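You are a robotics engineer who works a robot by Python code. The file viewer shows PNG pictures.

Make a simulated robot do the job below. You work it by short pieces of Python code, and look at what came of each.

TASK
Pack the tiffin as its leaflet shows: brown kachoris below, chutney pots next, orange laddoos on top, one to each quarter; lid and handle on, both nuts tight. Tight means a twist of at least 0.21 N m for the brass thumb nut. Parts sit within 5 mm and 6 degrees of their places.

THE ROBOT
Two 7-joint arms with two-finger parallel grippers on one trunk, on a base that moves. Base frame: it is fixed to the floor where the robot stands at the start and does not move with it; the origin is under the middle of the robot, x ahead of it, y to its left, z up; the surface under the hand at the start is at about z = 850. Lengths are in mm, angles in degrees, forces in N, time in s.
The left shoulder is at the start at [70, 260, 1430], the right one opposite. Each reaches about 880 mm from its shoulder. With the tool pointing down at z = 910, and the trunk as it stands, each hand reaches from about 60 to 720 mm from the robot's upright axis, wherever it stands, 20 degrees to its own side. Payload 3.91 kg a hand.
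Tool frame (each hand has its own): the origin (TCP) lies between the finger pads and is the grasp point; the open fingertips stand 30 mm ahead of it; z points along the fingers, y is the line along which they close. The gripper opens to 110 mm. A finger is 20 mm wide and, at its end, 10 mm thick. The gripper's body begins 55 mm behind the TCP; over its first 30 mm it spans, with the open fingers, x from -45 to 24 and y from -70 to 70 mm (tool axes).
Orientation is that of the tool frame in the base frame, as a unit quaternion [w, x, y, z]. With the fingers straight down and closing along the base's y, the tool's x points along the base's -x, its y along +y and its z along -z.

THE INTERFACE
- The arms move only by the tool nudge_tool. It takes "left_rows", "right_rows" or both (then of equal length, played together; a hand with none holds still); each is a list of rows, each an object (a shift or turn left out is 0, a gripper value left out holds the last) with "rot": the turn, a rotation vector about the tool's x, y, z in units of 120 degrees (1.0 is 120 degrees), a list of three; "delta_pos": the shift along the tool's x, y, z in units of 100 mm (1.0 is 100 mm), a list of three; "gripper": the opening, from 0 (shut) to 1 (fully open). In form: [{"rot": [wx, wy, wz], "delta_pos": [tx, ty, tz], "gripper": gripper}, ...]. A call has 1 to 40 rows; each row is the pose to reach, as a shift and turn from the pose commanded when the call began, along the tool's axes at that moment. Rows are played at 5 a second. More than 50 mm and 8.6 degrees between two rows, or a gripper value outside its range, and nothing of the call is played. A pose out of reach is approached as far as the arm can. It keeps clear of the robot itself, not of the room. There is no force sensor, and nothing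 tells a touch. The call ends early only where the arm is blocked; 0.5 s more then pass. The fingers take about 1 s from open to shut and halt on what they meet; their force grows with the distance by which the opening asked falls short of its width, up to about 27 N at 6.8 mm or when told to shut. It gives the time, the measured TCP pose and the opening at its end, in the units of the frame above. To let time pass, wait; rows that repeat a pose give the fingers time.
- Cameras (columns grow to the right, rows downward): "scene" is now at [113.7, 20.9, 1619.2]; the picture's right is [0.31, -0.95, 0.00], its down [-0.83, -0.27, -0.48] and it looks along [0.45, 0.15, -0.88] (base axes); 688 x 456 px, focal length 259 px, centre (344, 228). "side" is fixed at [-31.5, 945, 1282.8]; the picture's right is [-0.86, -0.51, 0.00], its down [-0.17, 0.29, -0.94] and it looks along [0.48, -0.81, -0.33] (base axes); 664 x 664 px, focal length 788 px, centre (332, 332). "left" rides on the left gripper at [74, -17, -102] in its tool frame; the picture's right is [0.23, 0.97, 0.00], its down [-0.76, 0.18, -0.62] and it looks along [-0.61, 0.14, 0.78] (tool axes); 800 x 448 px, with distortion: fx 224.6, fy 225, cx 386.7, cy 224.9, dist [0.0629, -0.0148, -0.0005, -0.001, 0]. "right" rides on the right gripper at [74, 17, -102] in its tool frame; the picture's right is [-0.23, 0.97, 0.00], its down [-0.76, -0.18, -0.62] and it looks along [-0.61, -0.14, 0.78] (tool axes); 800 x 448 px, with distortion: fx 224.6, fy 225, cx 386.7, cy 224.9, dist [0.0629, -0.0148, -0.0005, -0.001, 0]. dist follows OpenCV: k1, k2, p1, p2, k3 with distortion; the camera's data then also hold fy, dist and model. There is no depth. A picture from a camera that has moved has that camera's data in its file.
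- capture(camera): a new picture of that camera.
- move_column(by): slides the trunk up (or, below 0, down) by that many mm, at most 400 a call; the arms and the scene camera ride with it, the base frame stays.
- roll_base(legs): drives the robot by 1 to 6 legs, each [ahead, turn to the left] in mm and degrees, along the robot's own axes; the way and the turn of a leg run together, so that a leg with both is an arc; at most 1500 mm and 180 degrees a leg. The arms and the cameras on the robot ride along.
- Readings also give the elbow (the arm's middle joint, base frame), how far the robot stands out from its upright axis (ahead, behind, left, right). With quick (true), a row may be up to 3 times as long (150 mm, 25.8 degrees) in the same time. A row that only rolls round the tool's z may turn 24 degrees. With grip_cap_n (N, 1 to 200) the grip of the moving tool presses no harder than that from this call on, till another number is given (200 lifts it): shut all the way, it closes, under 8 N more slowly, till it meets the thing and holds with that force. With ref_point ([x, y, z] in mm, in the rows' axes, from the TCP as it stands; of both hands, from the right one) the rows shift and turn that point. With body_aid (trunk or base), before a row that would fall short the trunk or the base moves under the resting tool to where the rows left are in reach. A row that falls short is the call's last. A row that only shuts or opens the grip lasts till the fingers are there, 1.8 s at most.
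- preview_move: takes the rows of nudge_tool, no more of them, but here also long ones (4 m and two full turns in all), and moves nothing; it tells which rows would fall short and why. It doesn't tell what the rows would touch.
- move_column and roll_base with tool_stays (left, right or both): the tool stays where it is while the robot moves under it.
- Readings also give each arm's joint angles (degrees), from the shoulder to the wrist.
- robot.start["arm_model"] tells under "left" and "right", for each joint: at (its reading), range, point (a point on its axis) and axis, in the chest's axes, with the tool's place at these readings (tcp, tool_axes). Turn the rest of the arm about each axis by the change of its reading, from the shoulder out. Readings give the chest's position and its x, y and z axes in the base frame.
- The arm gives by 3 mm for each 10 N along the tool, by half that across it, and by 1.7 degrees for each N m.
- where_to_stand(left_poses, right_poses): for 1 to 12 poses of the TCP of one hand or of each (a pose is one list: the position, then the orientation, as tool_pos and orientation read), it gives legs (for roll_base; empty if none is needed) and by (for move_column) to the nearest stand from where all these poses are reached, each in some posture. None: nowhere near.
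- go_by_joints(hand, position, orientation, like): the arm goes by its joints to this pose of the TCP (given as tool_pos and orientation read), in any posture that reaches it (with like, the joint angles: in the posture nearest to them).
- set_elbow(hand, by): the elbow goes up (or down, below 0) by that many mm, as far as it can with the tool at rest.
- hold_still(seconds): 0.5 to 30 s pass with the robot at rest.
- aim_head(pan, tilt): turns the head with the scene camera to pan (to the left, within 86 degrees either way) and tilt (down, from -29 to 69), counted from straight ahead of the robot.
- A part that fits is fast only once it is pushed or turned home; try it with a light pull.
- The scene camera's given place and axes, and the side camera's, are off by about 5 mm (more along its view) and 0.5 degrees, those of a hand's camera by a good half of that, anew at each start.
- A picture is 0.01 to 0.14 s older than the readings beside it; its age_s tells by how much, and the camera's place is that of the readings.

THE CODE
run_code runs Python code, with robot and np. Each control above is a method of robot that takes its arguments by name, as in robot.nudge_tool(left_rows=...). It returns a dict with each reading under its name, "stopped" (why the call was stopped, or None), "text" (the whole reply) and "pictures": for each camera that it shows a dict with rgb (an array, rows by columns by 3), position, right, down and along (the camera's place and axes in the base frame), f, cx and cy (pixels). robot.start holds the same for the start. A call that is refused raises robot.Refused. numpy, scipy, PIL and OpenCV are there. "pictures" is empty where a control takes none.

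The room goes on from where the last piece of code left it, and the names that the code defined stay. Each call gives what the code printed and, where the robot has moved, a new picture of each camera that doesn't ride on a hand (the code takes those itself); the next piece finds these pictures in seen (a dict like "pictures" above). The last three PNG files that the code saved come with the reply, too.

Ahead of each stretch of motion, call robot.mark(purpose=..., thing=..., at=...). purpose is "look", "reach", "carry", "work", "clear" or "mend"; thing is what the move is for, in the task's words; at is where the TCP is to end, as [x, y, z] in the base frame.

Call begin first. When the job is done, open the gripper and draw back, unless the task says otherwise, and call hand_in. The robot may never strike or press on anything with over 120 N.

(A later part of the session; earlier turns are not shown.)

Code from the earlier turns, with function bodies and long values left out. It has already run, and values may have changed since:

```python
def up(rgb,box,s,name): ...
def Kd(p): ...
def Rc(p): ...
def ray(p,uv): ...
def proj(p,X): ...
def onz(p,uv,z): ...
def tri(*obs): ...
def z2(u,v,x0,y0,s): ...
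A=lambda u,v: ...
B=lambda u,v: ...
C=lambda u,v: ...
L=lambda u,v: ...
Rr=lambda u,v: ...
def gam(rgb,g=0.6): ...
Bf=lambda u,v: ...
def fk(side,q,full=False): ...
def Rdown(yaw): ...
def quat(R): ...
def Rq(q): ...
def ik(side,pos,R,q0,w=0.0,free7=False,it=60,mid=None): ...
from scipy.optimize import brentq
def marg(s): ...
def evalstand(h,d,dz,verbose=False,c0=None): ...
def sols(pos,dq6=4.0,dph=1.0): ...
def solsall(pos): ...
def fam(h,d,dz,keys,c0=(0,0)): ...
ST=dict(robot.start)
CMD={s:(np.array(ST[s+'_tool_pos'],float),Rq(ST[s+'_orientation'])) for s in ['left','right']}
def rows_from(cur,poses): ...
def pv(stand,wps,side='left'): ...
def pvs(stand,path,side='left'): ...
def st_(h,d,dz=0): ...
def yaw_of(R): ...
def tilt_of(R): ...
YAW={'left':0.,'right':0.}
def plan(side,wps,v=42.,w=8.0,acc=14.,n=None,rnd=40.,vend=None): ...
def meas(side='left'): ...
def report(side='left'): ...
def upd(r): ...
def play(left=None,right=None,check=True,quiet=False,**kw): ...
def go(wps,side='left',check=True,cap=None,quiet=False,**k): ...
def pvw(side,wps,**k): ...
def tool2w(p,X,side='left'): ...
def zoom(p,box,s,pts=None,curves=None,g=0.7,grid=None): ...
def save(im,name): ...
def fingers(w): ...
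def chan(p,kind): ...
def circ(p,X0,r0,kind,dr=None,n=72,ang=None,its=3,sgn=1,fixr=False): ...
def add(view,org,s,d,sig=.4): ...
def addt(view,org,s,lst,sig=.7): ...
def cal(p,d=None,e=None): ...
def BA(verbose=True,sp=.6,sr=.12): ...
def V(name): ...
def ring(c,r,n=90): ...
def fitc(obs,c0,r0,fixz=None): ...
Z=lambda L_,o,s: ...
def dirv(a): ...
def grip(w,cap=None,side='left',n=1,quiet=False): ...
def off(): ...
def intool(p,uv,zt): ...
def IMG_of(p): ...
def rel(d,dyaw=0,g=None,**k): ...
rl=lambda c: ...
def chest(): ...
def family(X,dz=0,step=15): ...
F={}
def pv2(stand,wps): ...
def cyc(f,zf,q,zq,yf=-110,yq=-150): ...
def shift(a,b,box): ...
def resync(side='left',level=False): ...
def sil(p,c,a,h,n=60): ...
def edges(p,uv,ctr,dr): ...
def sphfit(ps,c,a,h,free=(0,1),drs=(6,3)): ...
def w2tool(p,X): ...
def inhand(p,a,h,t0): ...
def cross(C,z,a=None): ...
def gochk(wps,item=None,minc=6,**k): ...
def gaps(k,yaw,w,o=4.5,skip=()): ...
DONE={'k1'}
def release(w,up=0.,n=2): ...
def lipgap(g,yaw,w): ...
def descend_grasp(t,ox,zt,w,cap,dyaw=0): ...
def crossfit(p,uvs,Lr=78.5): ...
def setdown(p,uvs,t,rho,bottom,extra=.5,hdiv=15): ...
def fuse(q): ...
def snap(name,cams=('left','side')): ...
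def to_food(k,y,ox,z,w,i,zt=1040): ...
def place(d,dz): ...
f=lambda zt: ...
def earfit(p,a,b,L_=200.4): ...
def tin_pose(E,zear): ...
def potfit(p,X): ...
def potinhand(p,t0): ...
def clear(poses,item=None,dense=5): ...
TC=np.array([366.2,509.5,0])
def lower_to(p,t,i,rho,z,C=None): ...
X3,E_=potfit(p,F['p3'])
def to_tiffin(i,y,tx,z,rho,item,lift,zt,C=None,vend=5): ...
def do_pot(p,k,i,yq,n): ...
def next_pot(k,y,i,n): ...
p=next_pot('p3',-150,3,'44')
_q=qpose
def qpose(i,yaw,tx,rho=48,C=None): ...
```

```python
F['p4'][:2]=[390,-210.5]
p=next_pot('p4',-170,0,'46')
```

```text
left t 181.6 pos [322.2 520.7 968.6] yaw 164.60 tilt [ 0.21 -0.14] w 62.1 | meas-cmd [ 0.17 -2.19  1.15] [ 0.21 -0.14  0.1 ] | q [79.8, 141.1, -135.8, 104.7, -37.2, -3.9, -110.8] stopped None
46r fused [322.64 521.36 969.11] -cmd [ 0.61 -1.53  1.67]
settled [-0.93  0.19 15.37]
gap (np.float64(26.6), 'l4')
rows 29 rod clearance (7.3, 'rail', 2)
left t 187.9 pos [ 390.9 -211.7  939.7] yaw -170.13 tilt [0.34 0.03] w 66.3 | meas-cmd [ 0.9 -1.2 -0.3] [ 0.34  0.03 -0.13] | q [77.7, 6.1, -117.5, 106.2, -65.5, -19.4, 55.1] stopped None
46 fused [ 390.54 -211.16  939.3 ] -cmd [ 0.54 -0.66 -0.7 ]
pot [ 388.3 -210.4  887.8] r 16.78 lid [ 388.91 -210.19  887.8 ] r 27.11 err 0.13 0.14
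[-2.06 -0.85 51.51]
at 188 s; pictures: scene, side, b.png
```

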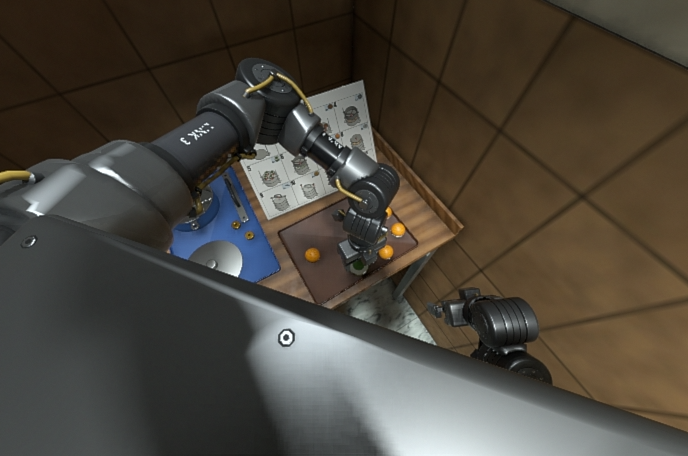

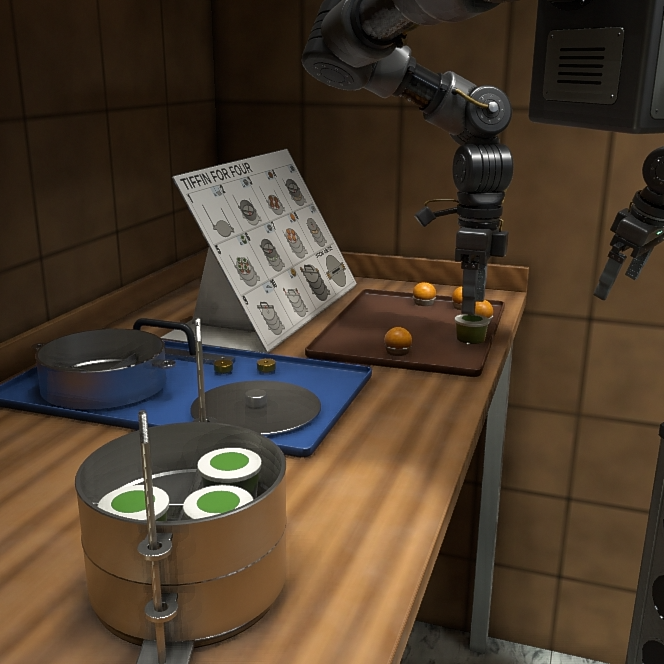

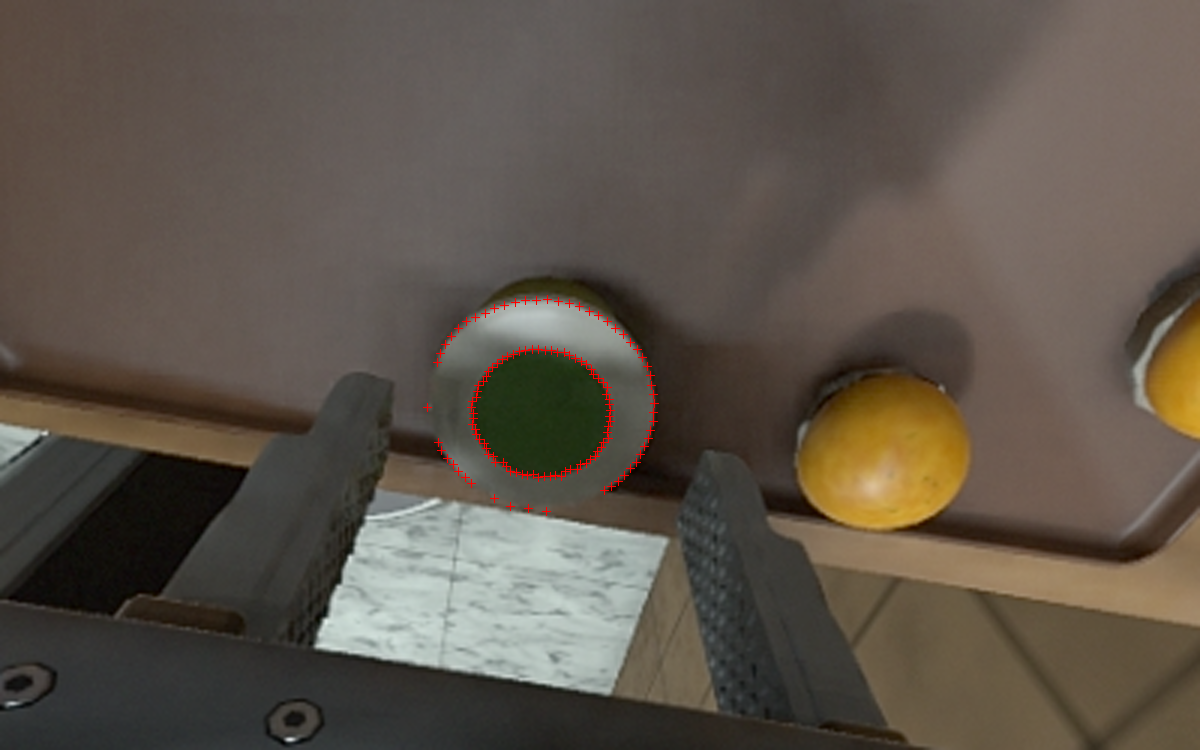

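```python
x,e,_=sphfit([p],F['l4'],20.5,18); print('l4',x,e); F['l4'][:2]=x[:2]
do_pot(p,'p4',2,-195.5,'47')
```

```text
l4 [ 408.53 -300.56  875.15   20.5    18.  ] 0.47436523558959465
left t 189.5 pos [ 388.4 -210.3  903.9] yaw -170.24 tilt [0.34 0.03] w 66.3 | meas-cmd [ 0.19 -0.35 -0.59] [ 0.34  0.03 -0.24] | q [73.6, 5.7, -119.1, 101.1, -62.7, -21.6, 50.7] stopped None
left t 190.9 pos [ 388.3 -210.4  903.4] yaw -170.13 tilt [0.34 0.03] w 53.6 | meas-cmd [ 0.09 -0.45 -1.09] [ 0.34  0.03 -0.13] | q [73.5, 5.7, -119.1, 101.0, -62.7, -21.6, 50.6] stopped None
47a fused [ 388.24 -210.76  903.04] -cmd [ 0.03 -0.81 -1.45]
[-0.05  0.22 14.83]
rows 36 rod clearance (8.2, 'rail', 30)
left t 198.5 pos [412.7 496.4 966.5] yaw 164.49 tilt [-0.13 -0.1 ] w 53.6 | meas-cmd [ 0.18 -1.39 -0.03] [-0.13 -0.1  -0.01] | q [92.2, 136.0, -126.1, 102.4, -56.2, -8.4, -104.9] stopped None
47b fused [413.06 497.26 967.13] -cmd [ 0.53 -0.53  0.59]
[ 0.01  0.15 14.82] from centre [ 46.85 -12.43 952.31]
at 198 s; pictures: scene, side, a.png
```

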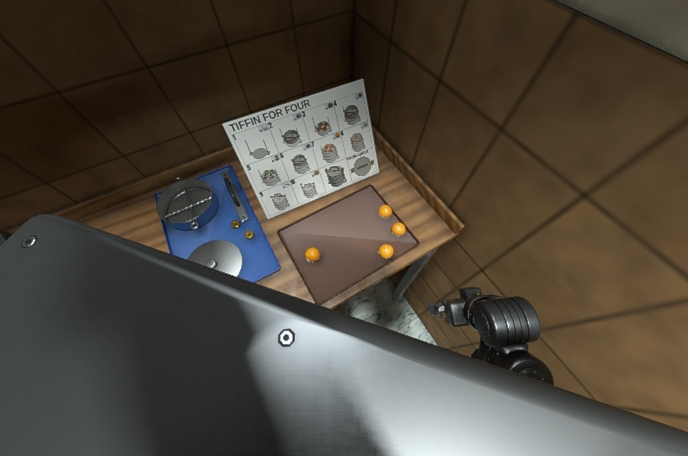

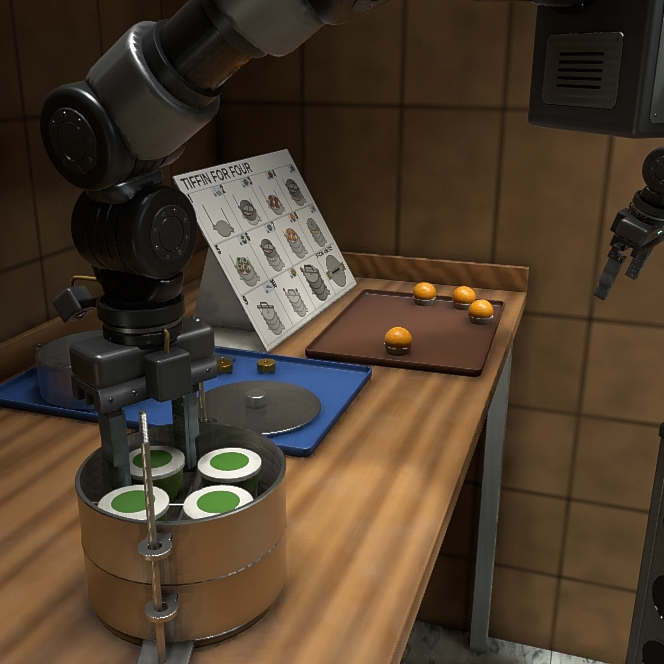

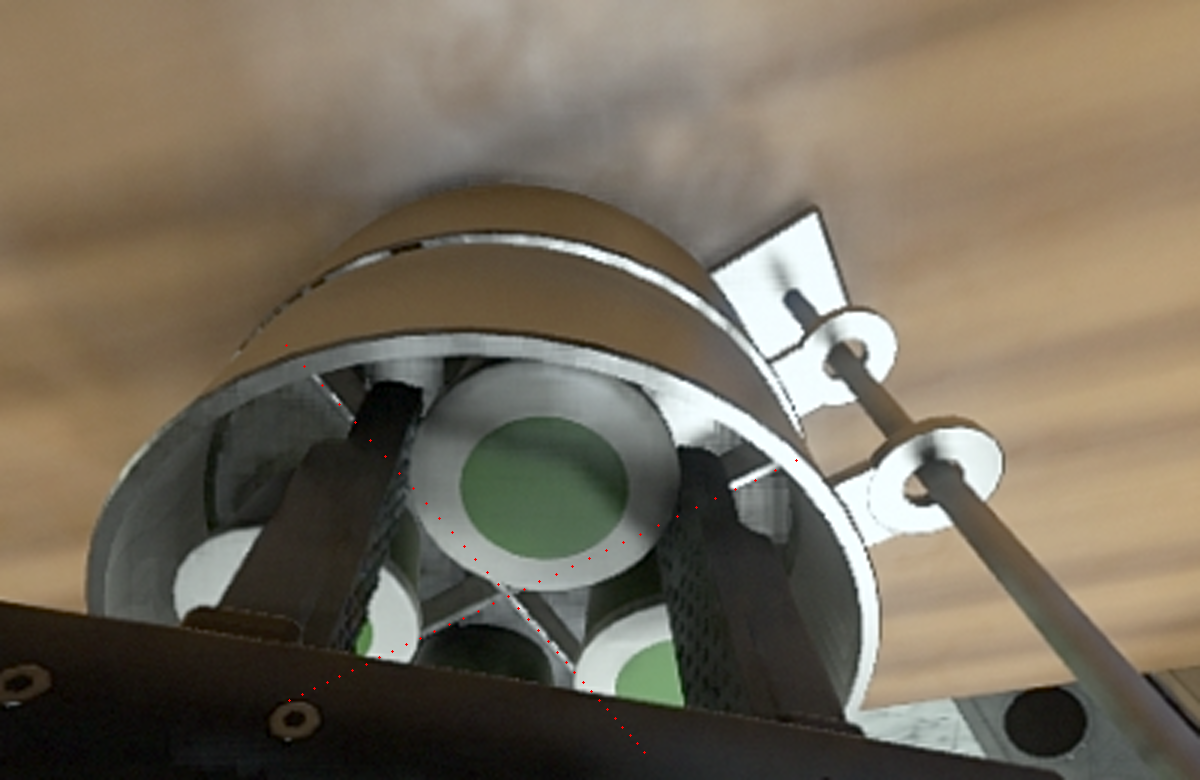

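```python
c=CMD['left'][0]; robot.mark(purpose='clear',thing='fourth chutney pot',at=[c[0],c[1],1045]); release(62)
snap('48r',('left',)); print('settled',potinhand(V('48r_left'),(0,0,16)))
g=np.array([750.8,237.2,0])+14*dirv(-77.7)
robot.mark(purpose='reach',thing='third tin, by its divider',at=[g[0],g[1],892])
gochk([(c[0],c[1],1045,YAW['left']),(540,500,1045,-175,40),(g[0],g[1],985,-77.6,22),(g[0],g[1],921,-77.6,22)],rnd=[35,120,45],v=45,acc=11,vend=6,minc=5,cap=200)
l,sd=snap('49'); p=V('49_left')
save(zoom(p,(100,60,660,330),3,None,[proj(p,cross((750.8,237.2),874,12.3))],g=.6),'a.png')
save(zoom(V('49_side'),(60,380,310,624),3,g=.6),'c.png')
```

```text
left t 199.3 pos [411.8 496.9 966.9] yaw 164.49 tilt [ 0.1  -0.13] w 61.8 | meas-cmd [-0.72 -0.89  0.37] [ 0.1  -0.13 -0.01] | q [93.3, 136.5, -126.2, 102.2, -57.0, -9.2, -105.4] stopped None
48r fused [411.45 497.63 967.14] -cmd [-1.08 -0.16  0.61]
settled [ 0.25  0.37 15.32]
rows 23 rod clearance (8.2, 'rail', 0)
left t 204.3 pos [753.9 223.  921.8] yaw -77.66 tilt [0.23 0.11] w 23.1 | meas-cmd [ 0.12 -0.52  0.8 ] [ 0.23  0.11 -0.06] | q [76.6, 67.2, -120.4, 71.1, -47.7, 7.6, 57.1] stopped None
49 fused [754.23 223.2  921.8 ] -cmd [ 0.45 -0.33  0.8 ]
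at 204 s; pictures: scene, side, a.png, c.png
```

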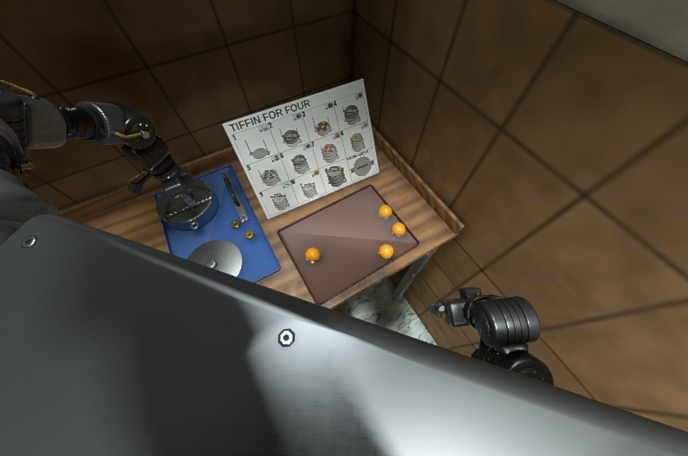

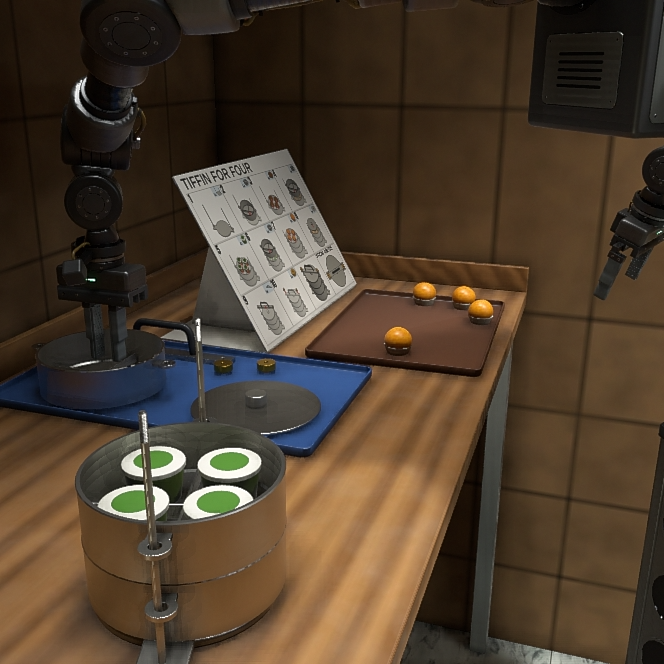

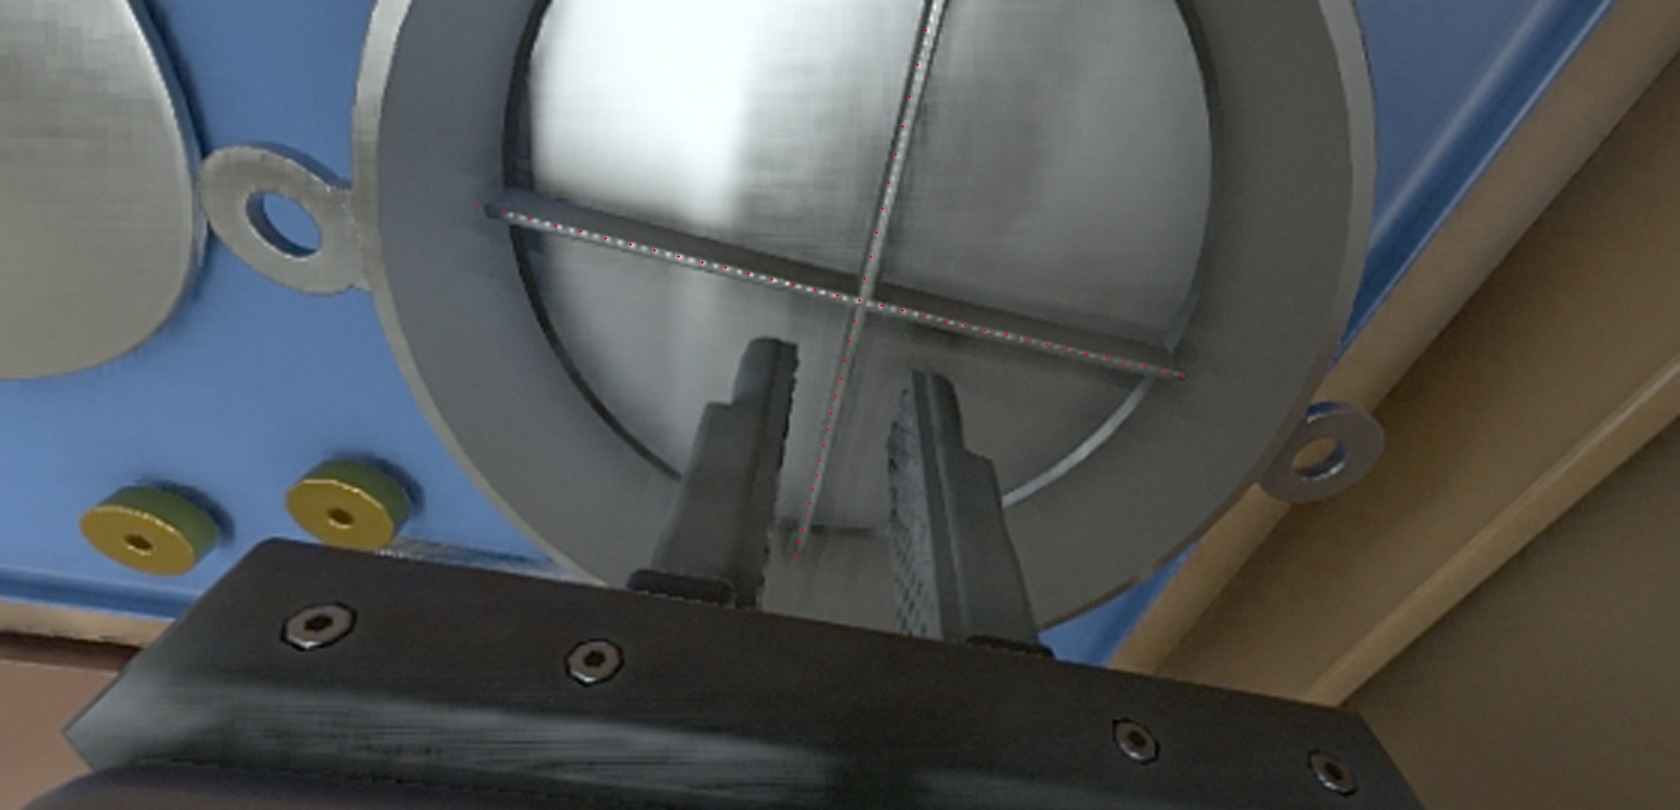

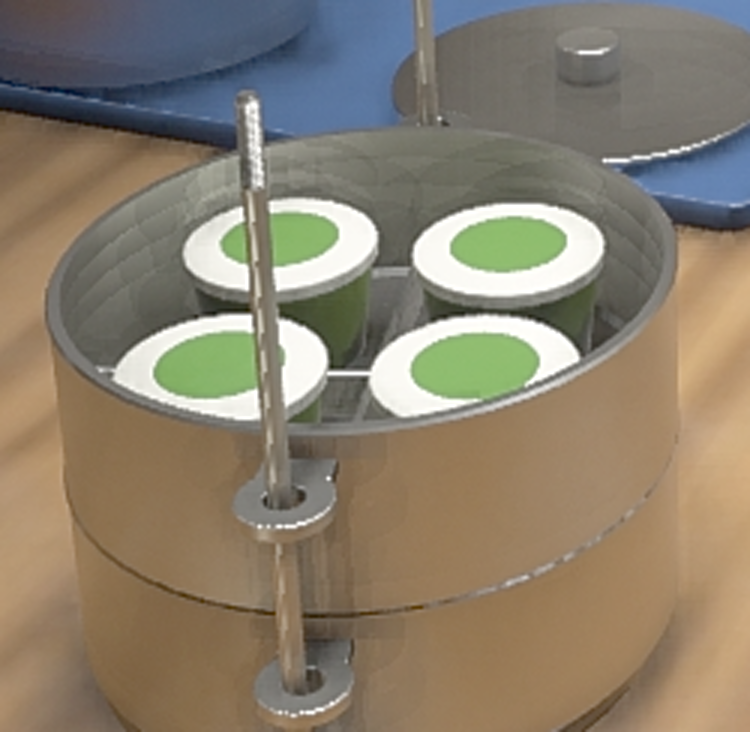

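```python
uvs=Z([(862,302),(486,211),(1187,377)],(100,60),3)
f=lambda zt:np.linalg.norm(intool(p,uvs[1],zt)-intool(p,uvs[2],zt))
p5=V('5_left'); Lref=np.linalg.norm(intool(p5,z2(410,250,100,60,3),19)-intool(p5,z2(1234,435,100,60,3),19))
zt=brentq(lambda z:f(z)-Lref,0,100); X=intool(p,uvs[0],zt); print(X,tool2w(p,X))
add('49_left',(100,60),3,{'nut2':(139,543),'nut1':(340,517),'e1':(284,223)},.5)
d=CMD['left'][1]@np.array([X[0]-14.3,X[1],X[2]-18.5]); print(d); assert np.hypot(d[0],d[1])<4 and -33<d[2]<-25
c=CMD['left'][0]+d
go([(*c,-77.6,14)],v=20,acc=8,vend=4)
grip(0)
l,=snap('50',('left',)); p=V('50_left')
assert 1.5<ST['left_gripper_width']<3.5
save(zoom(p,(100,60,660,330),3,g=.6),'a.png')
```

```text
[14.8   0.22 45.72] [[751.2  237.84 876.14]]
[  0.1    0.54 -27.22]
left t 206.0 pos [753.6 223.7 893.8] yaw -77.41 tilt [0.23 0.11] w 13.5 | meas-cmd [-0.29 -0.36  0.02] [0.23 0.11 0.19] | q [71.9, 64.6, -120.0, 66.9, -44.1, 9.2, 57.3] stopped None
left t 206.6 pos [753.3 223.2 893.8] yaw -77.41 tilt [ 0.09 -0.07] w 2.4 | meas-cmd [-0.59 -0.86  0.02] [ 0.09 -0.07  0.19] | q [71.9, 64.9, -119.8, 67.5, -43.7, 8.6, 57.4] stopped None
50 fused [753.24 223.25 894.06] -cmd [-0.65 -0.8   0.28]
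at 207 s; pictures: scene, side, a.png
```

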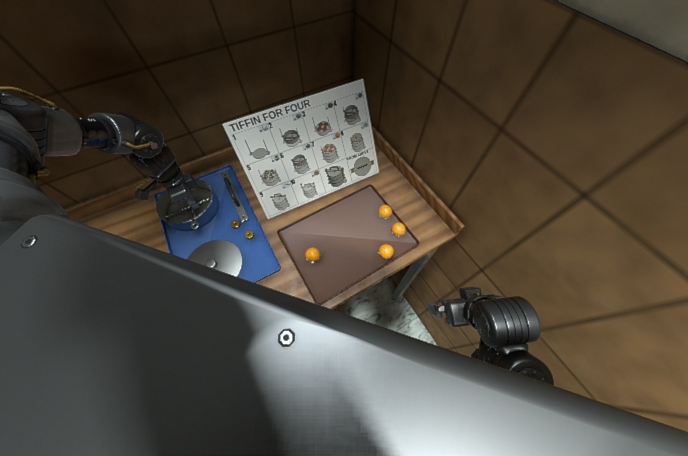

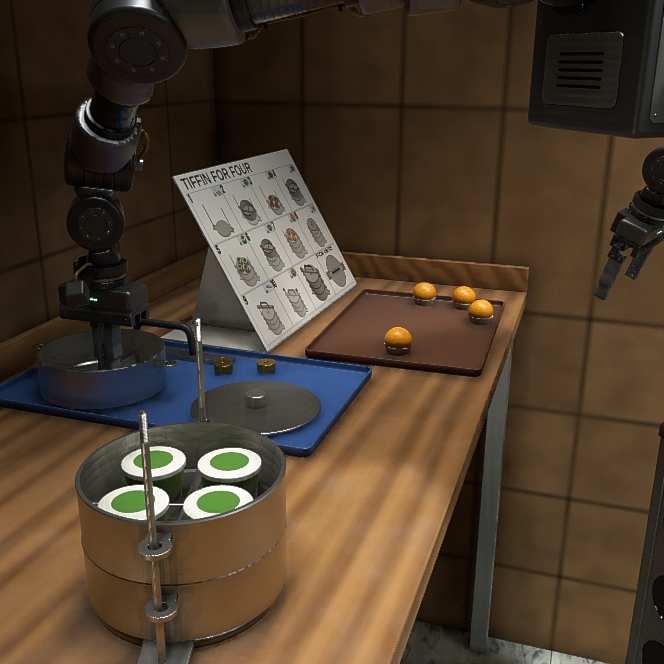

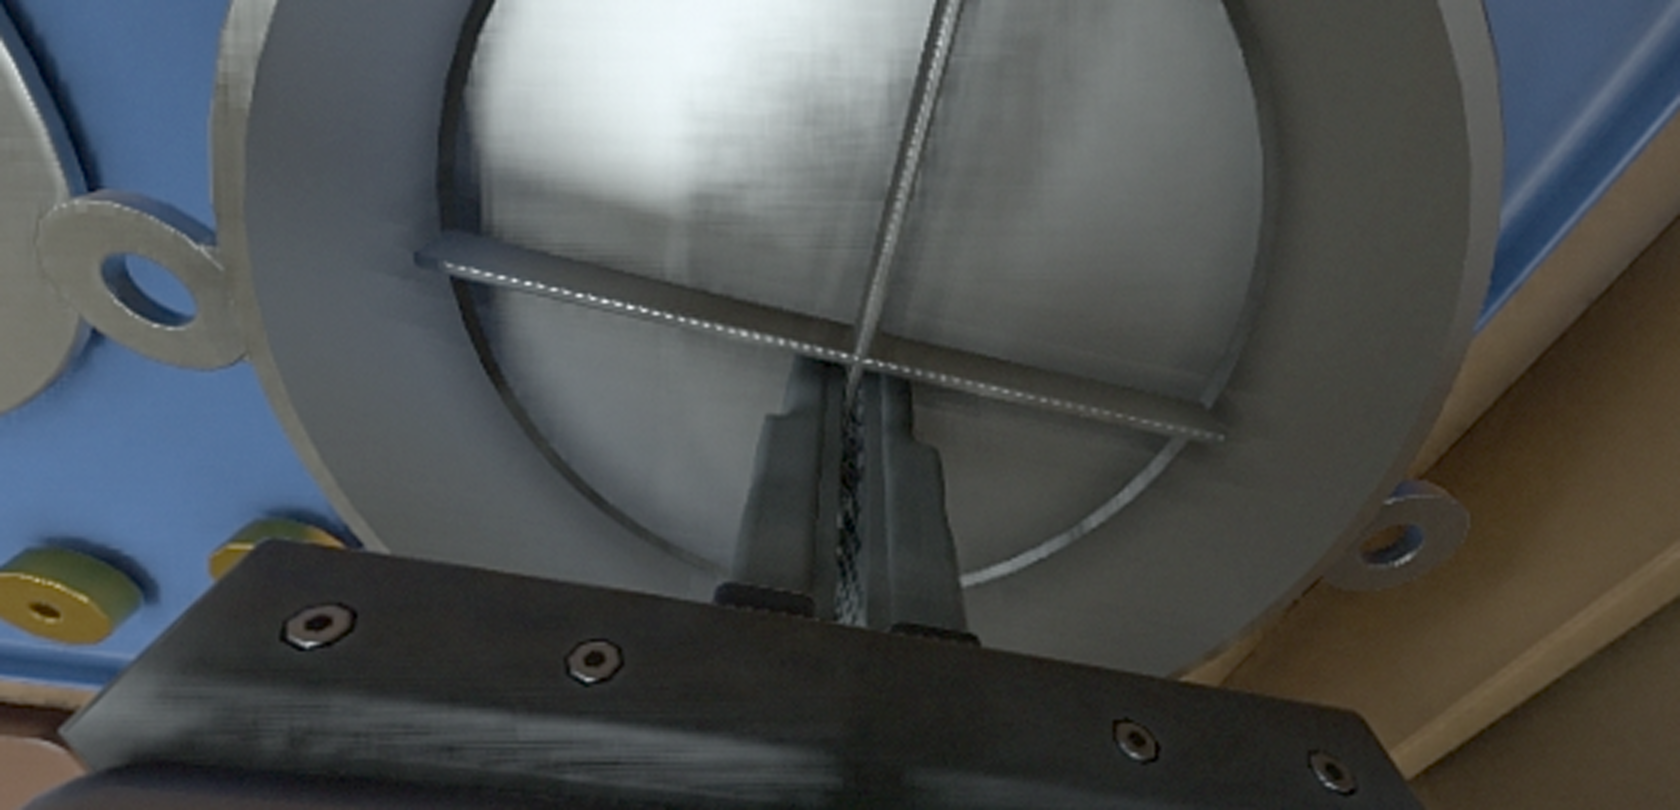

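```python
E3=earfit(V('50_left'),*Z([(149,289),(1390,546)],(100,60),3)); print(E3)
RODS=[np.array([317.4,597.2]),np.array([416.0,422.6])]
g,y=tin_pose(E3,1068); g=g+[0,.5,-.5]; print(g,y)
robot.mark(purpose='carry',thing='third tin onto the rods',at=[g[0],g[1],1005])
c=CMD['left'][0]
go([(c[0],c[1],985,-77.6),(735,260,1050,-85),(560,430,1122,-125),(g[0],g[1],1118,y),(*g,y)],v=36,acc=7,vend=4,rnd=[35,60,120,40])
l,sd=snap('51'); p=V('51_left'); print(tool2w(p,E3))
s=V('51_side'); save(np.hstack([zoom(s,(110,370,180,450),10,proj(s,[tool2w(p,E3)[0]]),g=.6),zoom(p,(100,105,190,205),8,g=.7)]),'a.png')
```

```text
[[  12.17 -100.04   -4.81]
 [  11.89  100.36   -4.81]]
[ 356.15  504.61 1062.69] -150.4665516750631
left t 212.3 pos [ 357.1  504.2 1063.7] yaw -150.20 tilt [0.22 0.06] w 2.4 | meas-cmd [ 0.95 -0.41  1.01] [0.22 0.06 0.26] | q [61.6, 140.9, -119.4, 116.1, -38.4, 1.2, -54.1] stopped None
51 fused [ 355.86  504.26 1063.5 ] -cmd [-0.29 -0.35  0.81]
[[ 316.78  597.13 1068.71]
 [ 416.01  423.03 1067.9 ]]
at 212 s; pictures: scene, side, a.png
```

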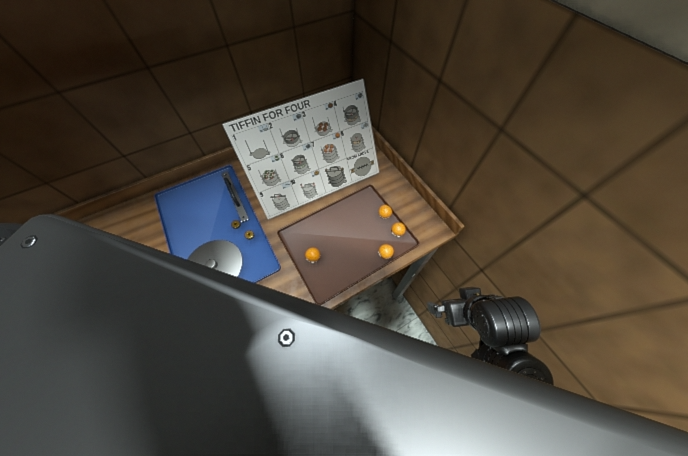

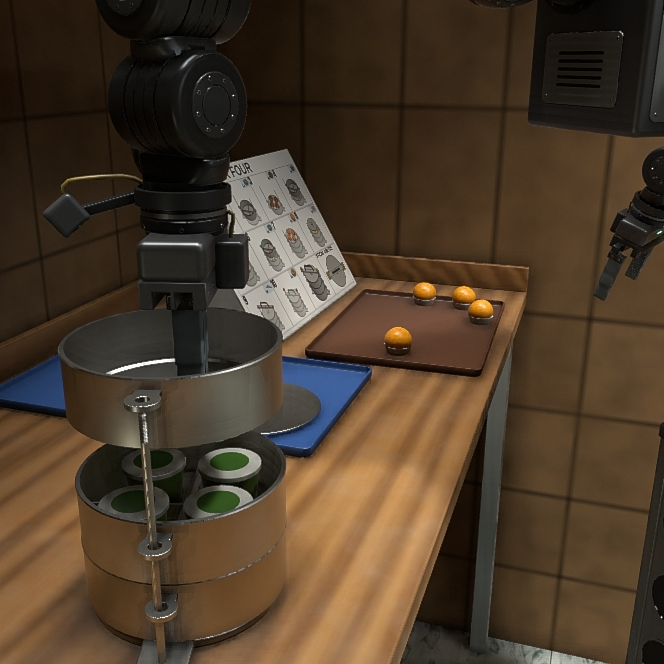

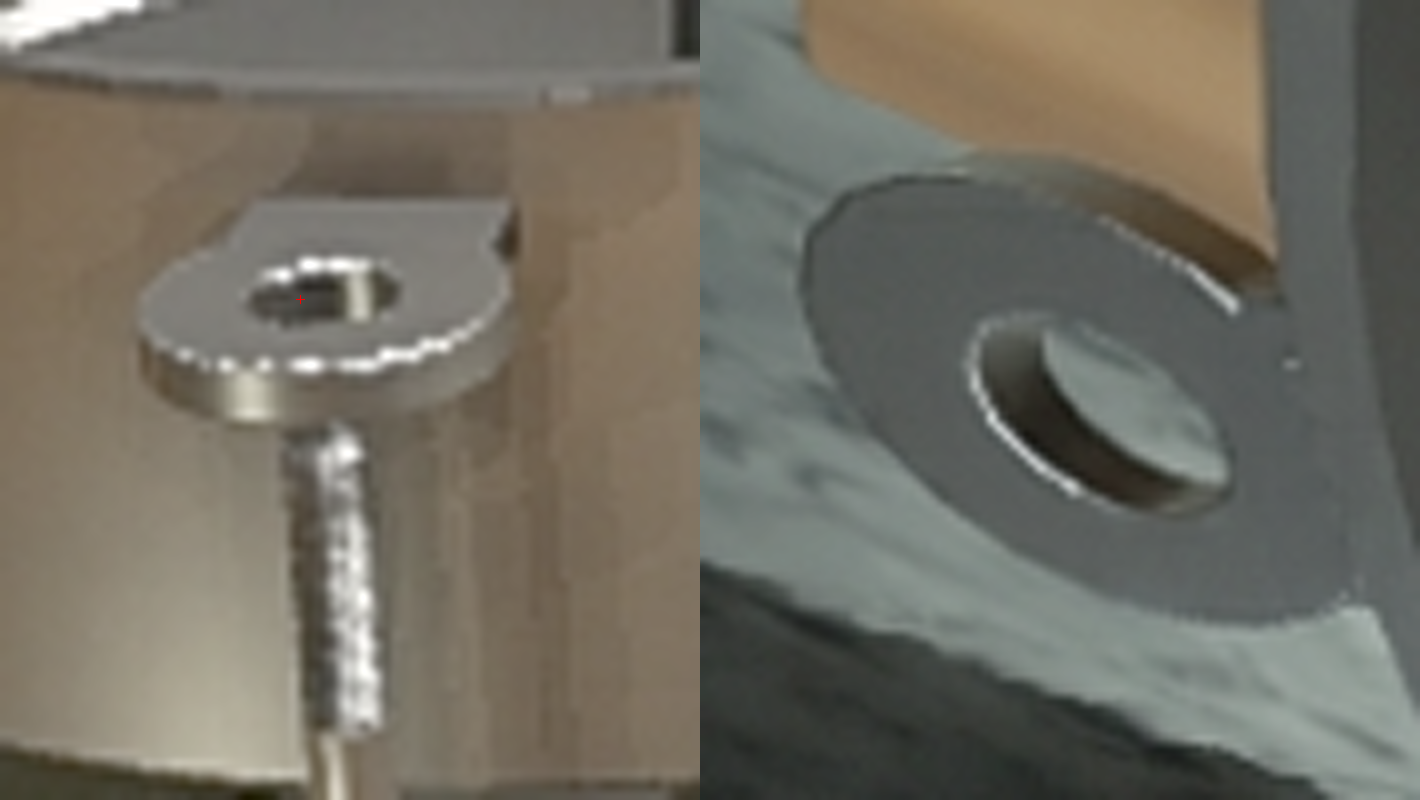

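```python
rel((0,0,-18),v=6,acc=4)
l,sd=snap('52'); p=V('52_left')
a=zoom(p,(100,105,190,195),8,g=.7);b=zoom(p,(520,190,610,280),8,g=.7)
save(np.hstack([a,b]),'a.png')
```

```text
left t 213.7 pos [ 355.4  503.1 1045.6] yaw -150.34 tilt [0.3 0.2] w 2.4 | meas-cmd [-0.75 -1.51  0.91] [0.3  0.2  0.12] | q [61.2, 137.9, -123.8, 114.9, -33.4, 0.1, -53.8] stopped None
52 fused [ 356.2   503.35 1045.24] -cmd [ 0.04 -1.26  0.55]
at 214 s; pictures: scene, side, a.png
```

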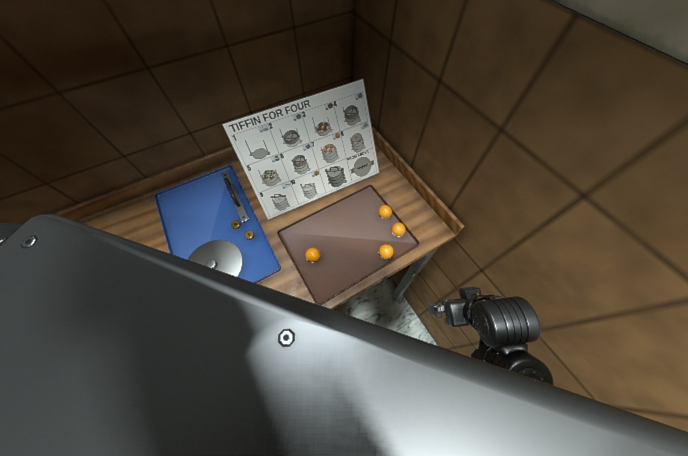

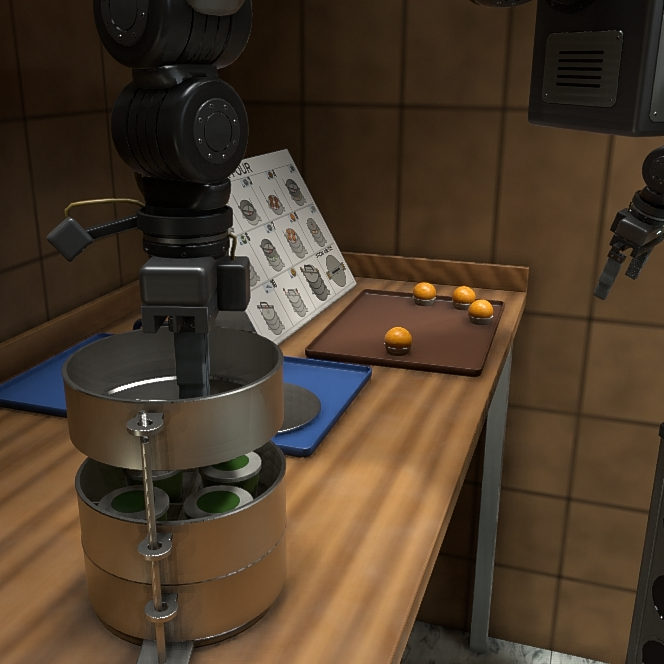

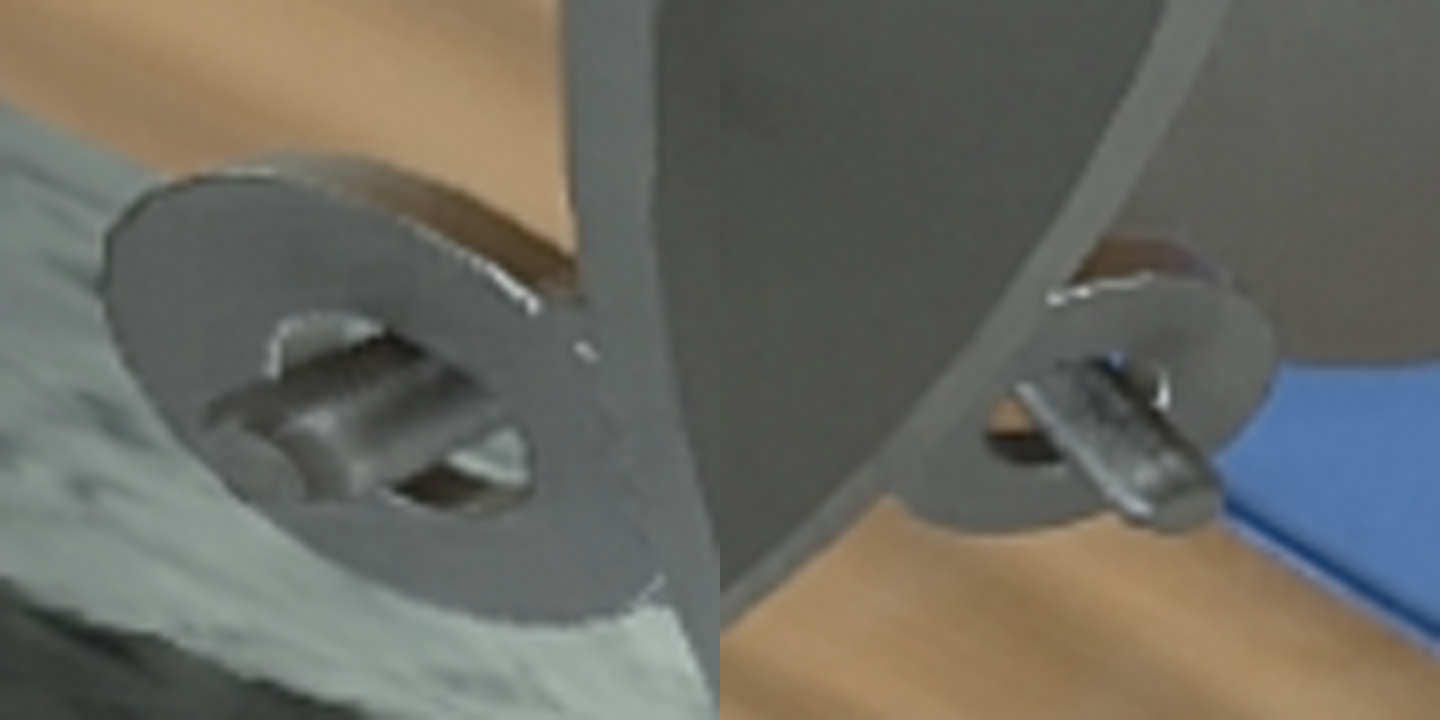

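```python
add('52_left',(100,105),8,{'rLt':(252,470)},.8)
add('52_left',(520,190),8,{'rRt':(1185-720,508)},.8)
c=CMD['left'][0]
go([(c[0],c[1],1002.6,YAW['left'])],v=14,acc=5,vend=2)
l,sd=snap('53'); p=V('53_left'); print(tool2w(p,E3))
save(zoom(p,(60,60,700,330),2,g=.7),'a.png')
save(zoom(V('53_side'),(50,360,310,664),4,g=.6),'b.png')
```

```text
left t 215.5 pos [ 356.   504.5 1004.5] yaw -150.34 tilt [0.22 0.06] w 2.4 | meas-cmd [-0.15 -0.11  1.9 ] [0.22 0.06 0.12] | q [67.3, 134.4, -131.2, 111.0, -30.9, -2.5, -55.0] stopped None
53 fused [ 356.38  504.45 1003.94] -cmd [ 0.23 -0.15  1.34]
[[ 317.37  597.35 1009.12]
 [ 416.46  423.17 1008.42]]
at 215 s; pictures: scene, side, a.png, b.png
```

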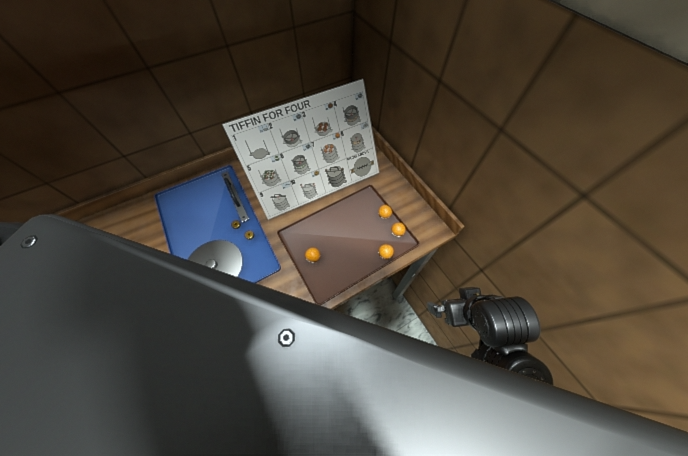

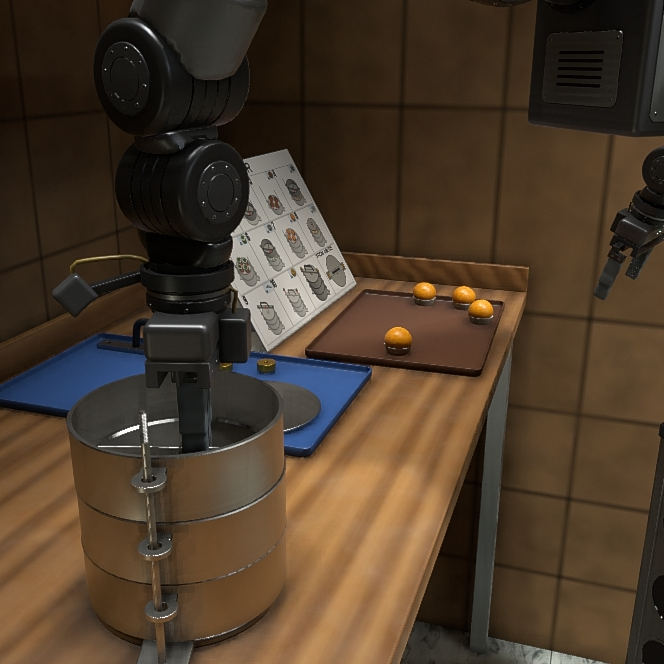

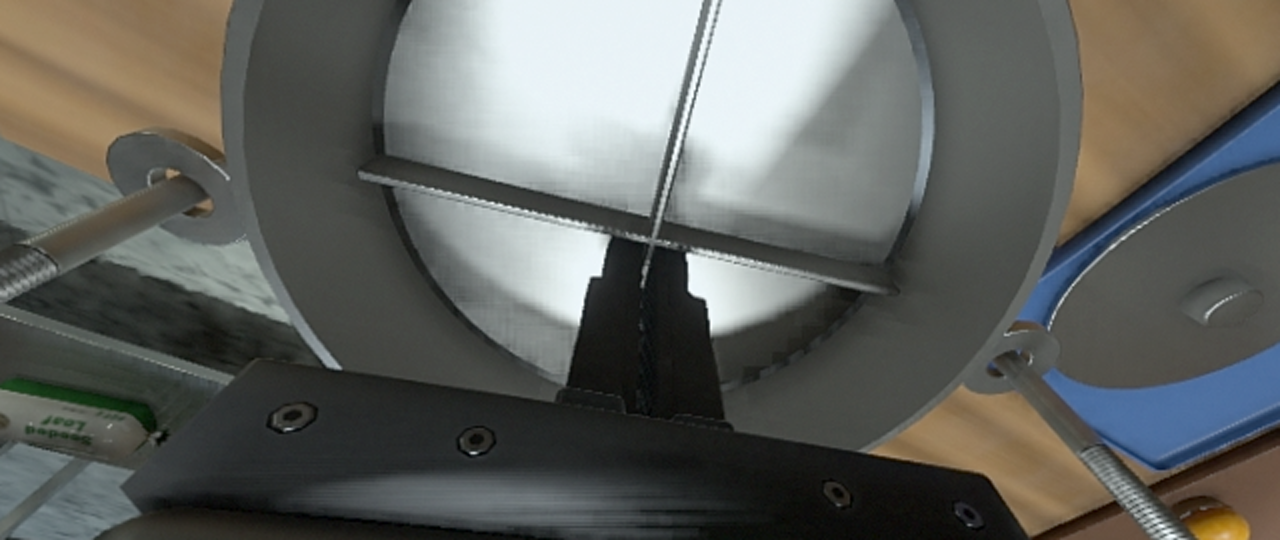

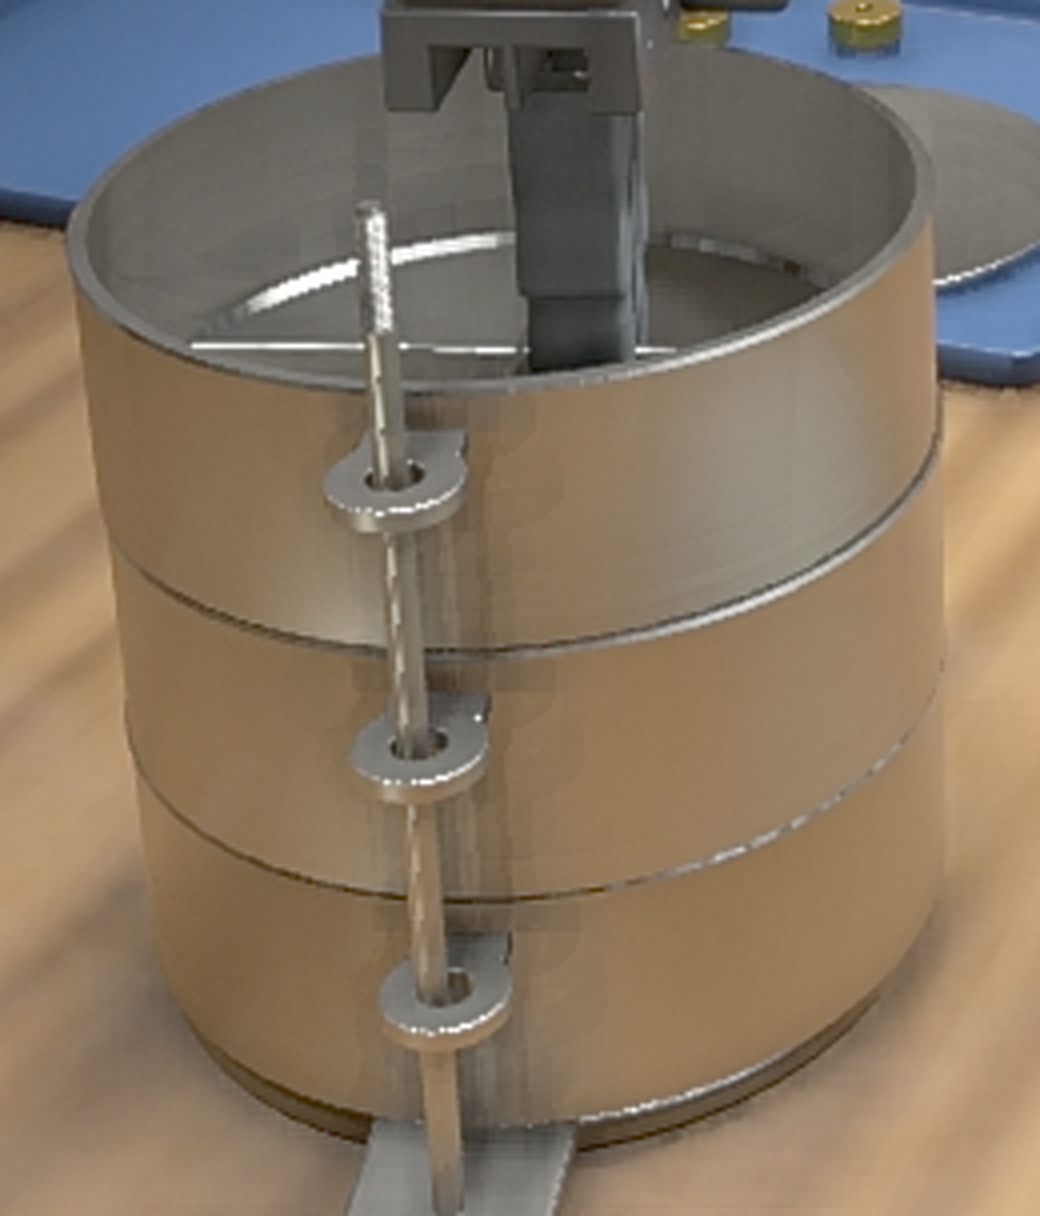

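```python
s=V('53_side')
for uv in [(395,476),(419,745),(445,990)]:
    o,v=ray(s,z2(*uv,50,360,4)); tt=((np.r_[RODS[0],0]-o)[:2]@v[:2])/(v[:2]@v[:2]); print(o+tt*v)
a=zoom(V('12_left'),(690,350,800,448),7,g=.7); b=zoom(V('0_right'),(290,225,400,323),7,g=.7)
save(np.hstack([a,b]),'a.png')
save(zoom(V('53_side'),(375,270,505,365),10,g=.7),'b.png')
```

```text
[ 316.14  595.9  1008.89]
[315.99 595.75 954.7 ]
[315.34 595.09 902.01]
at 215 s; pictures: a.png, b.png
```

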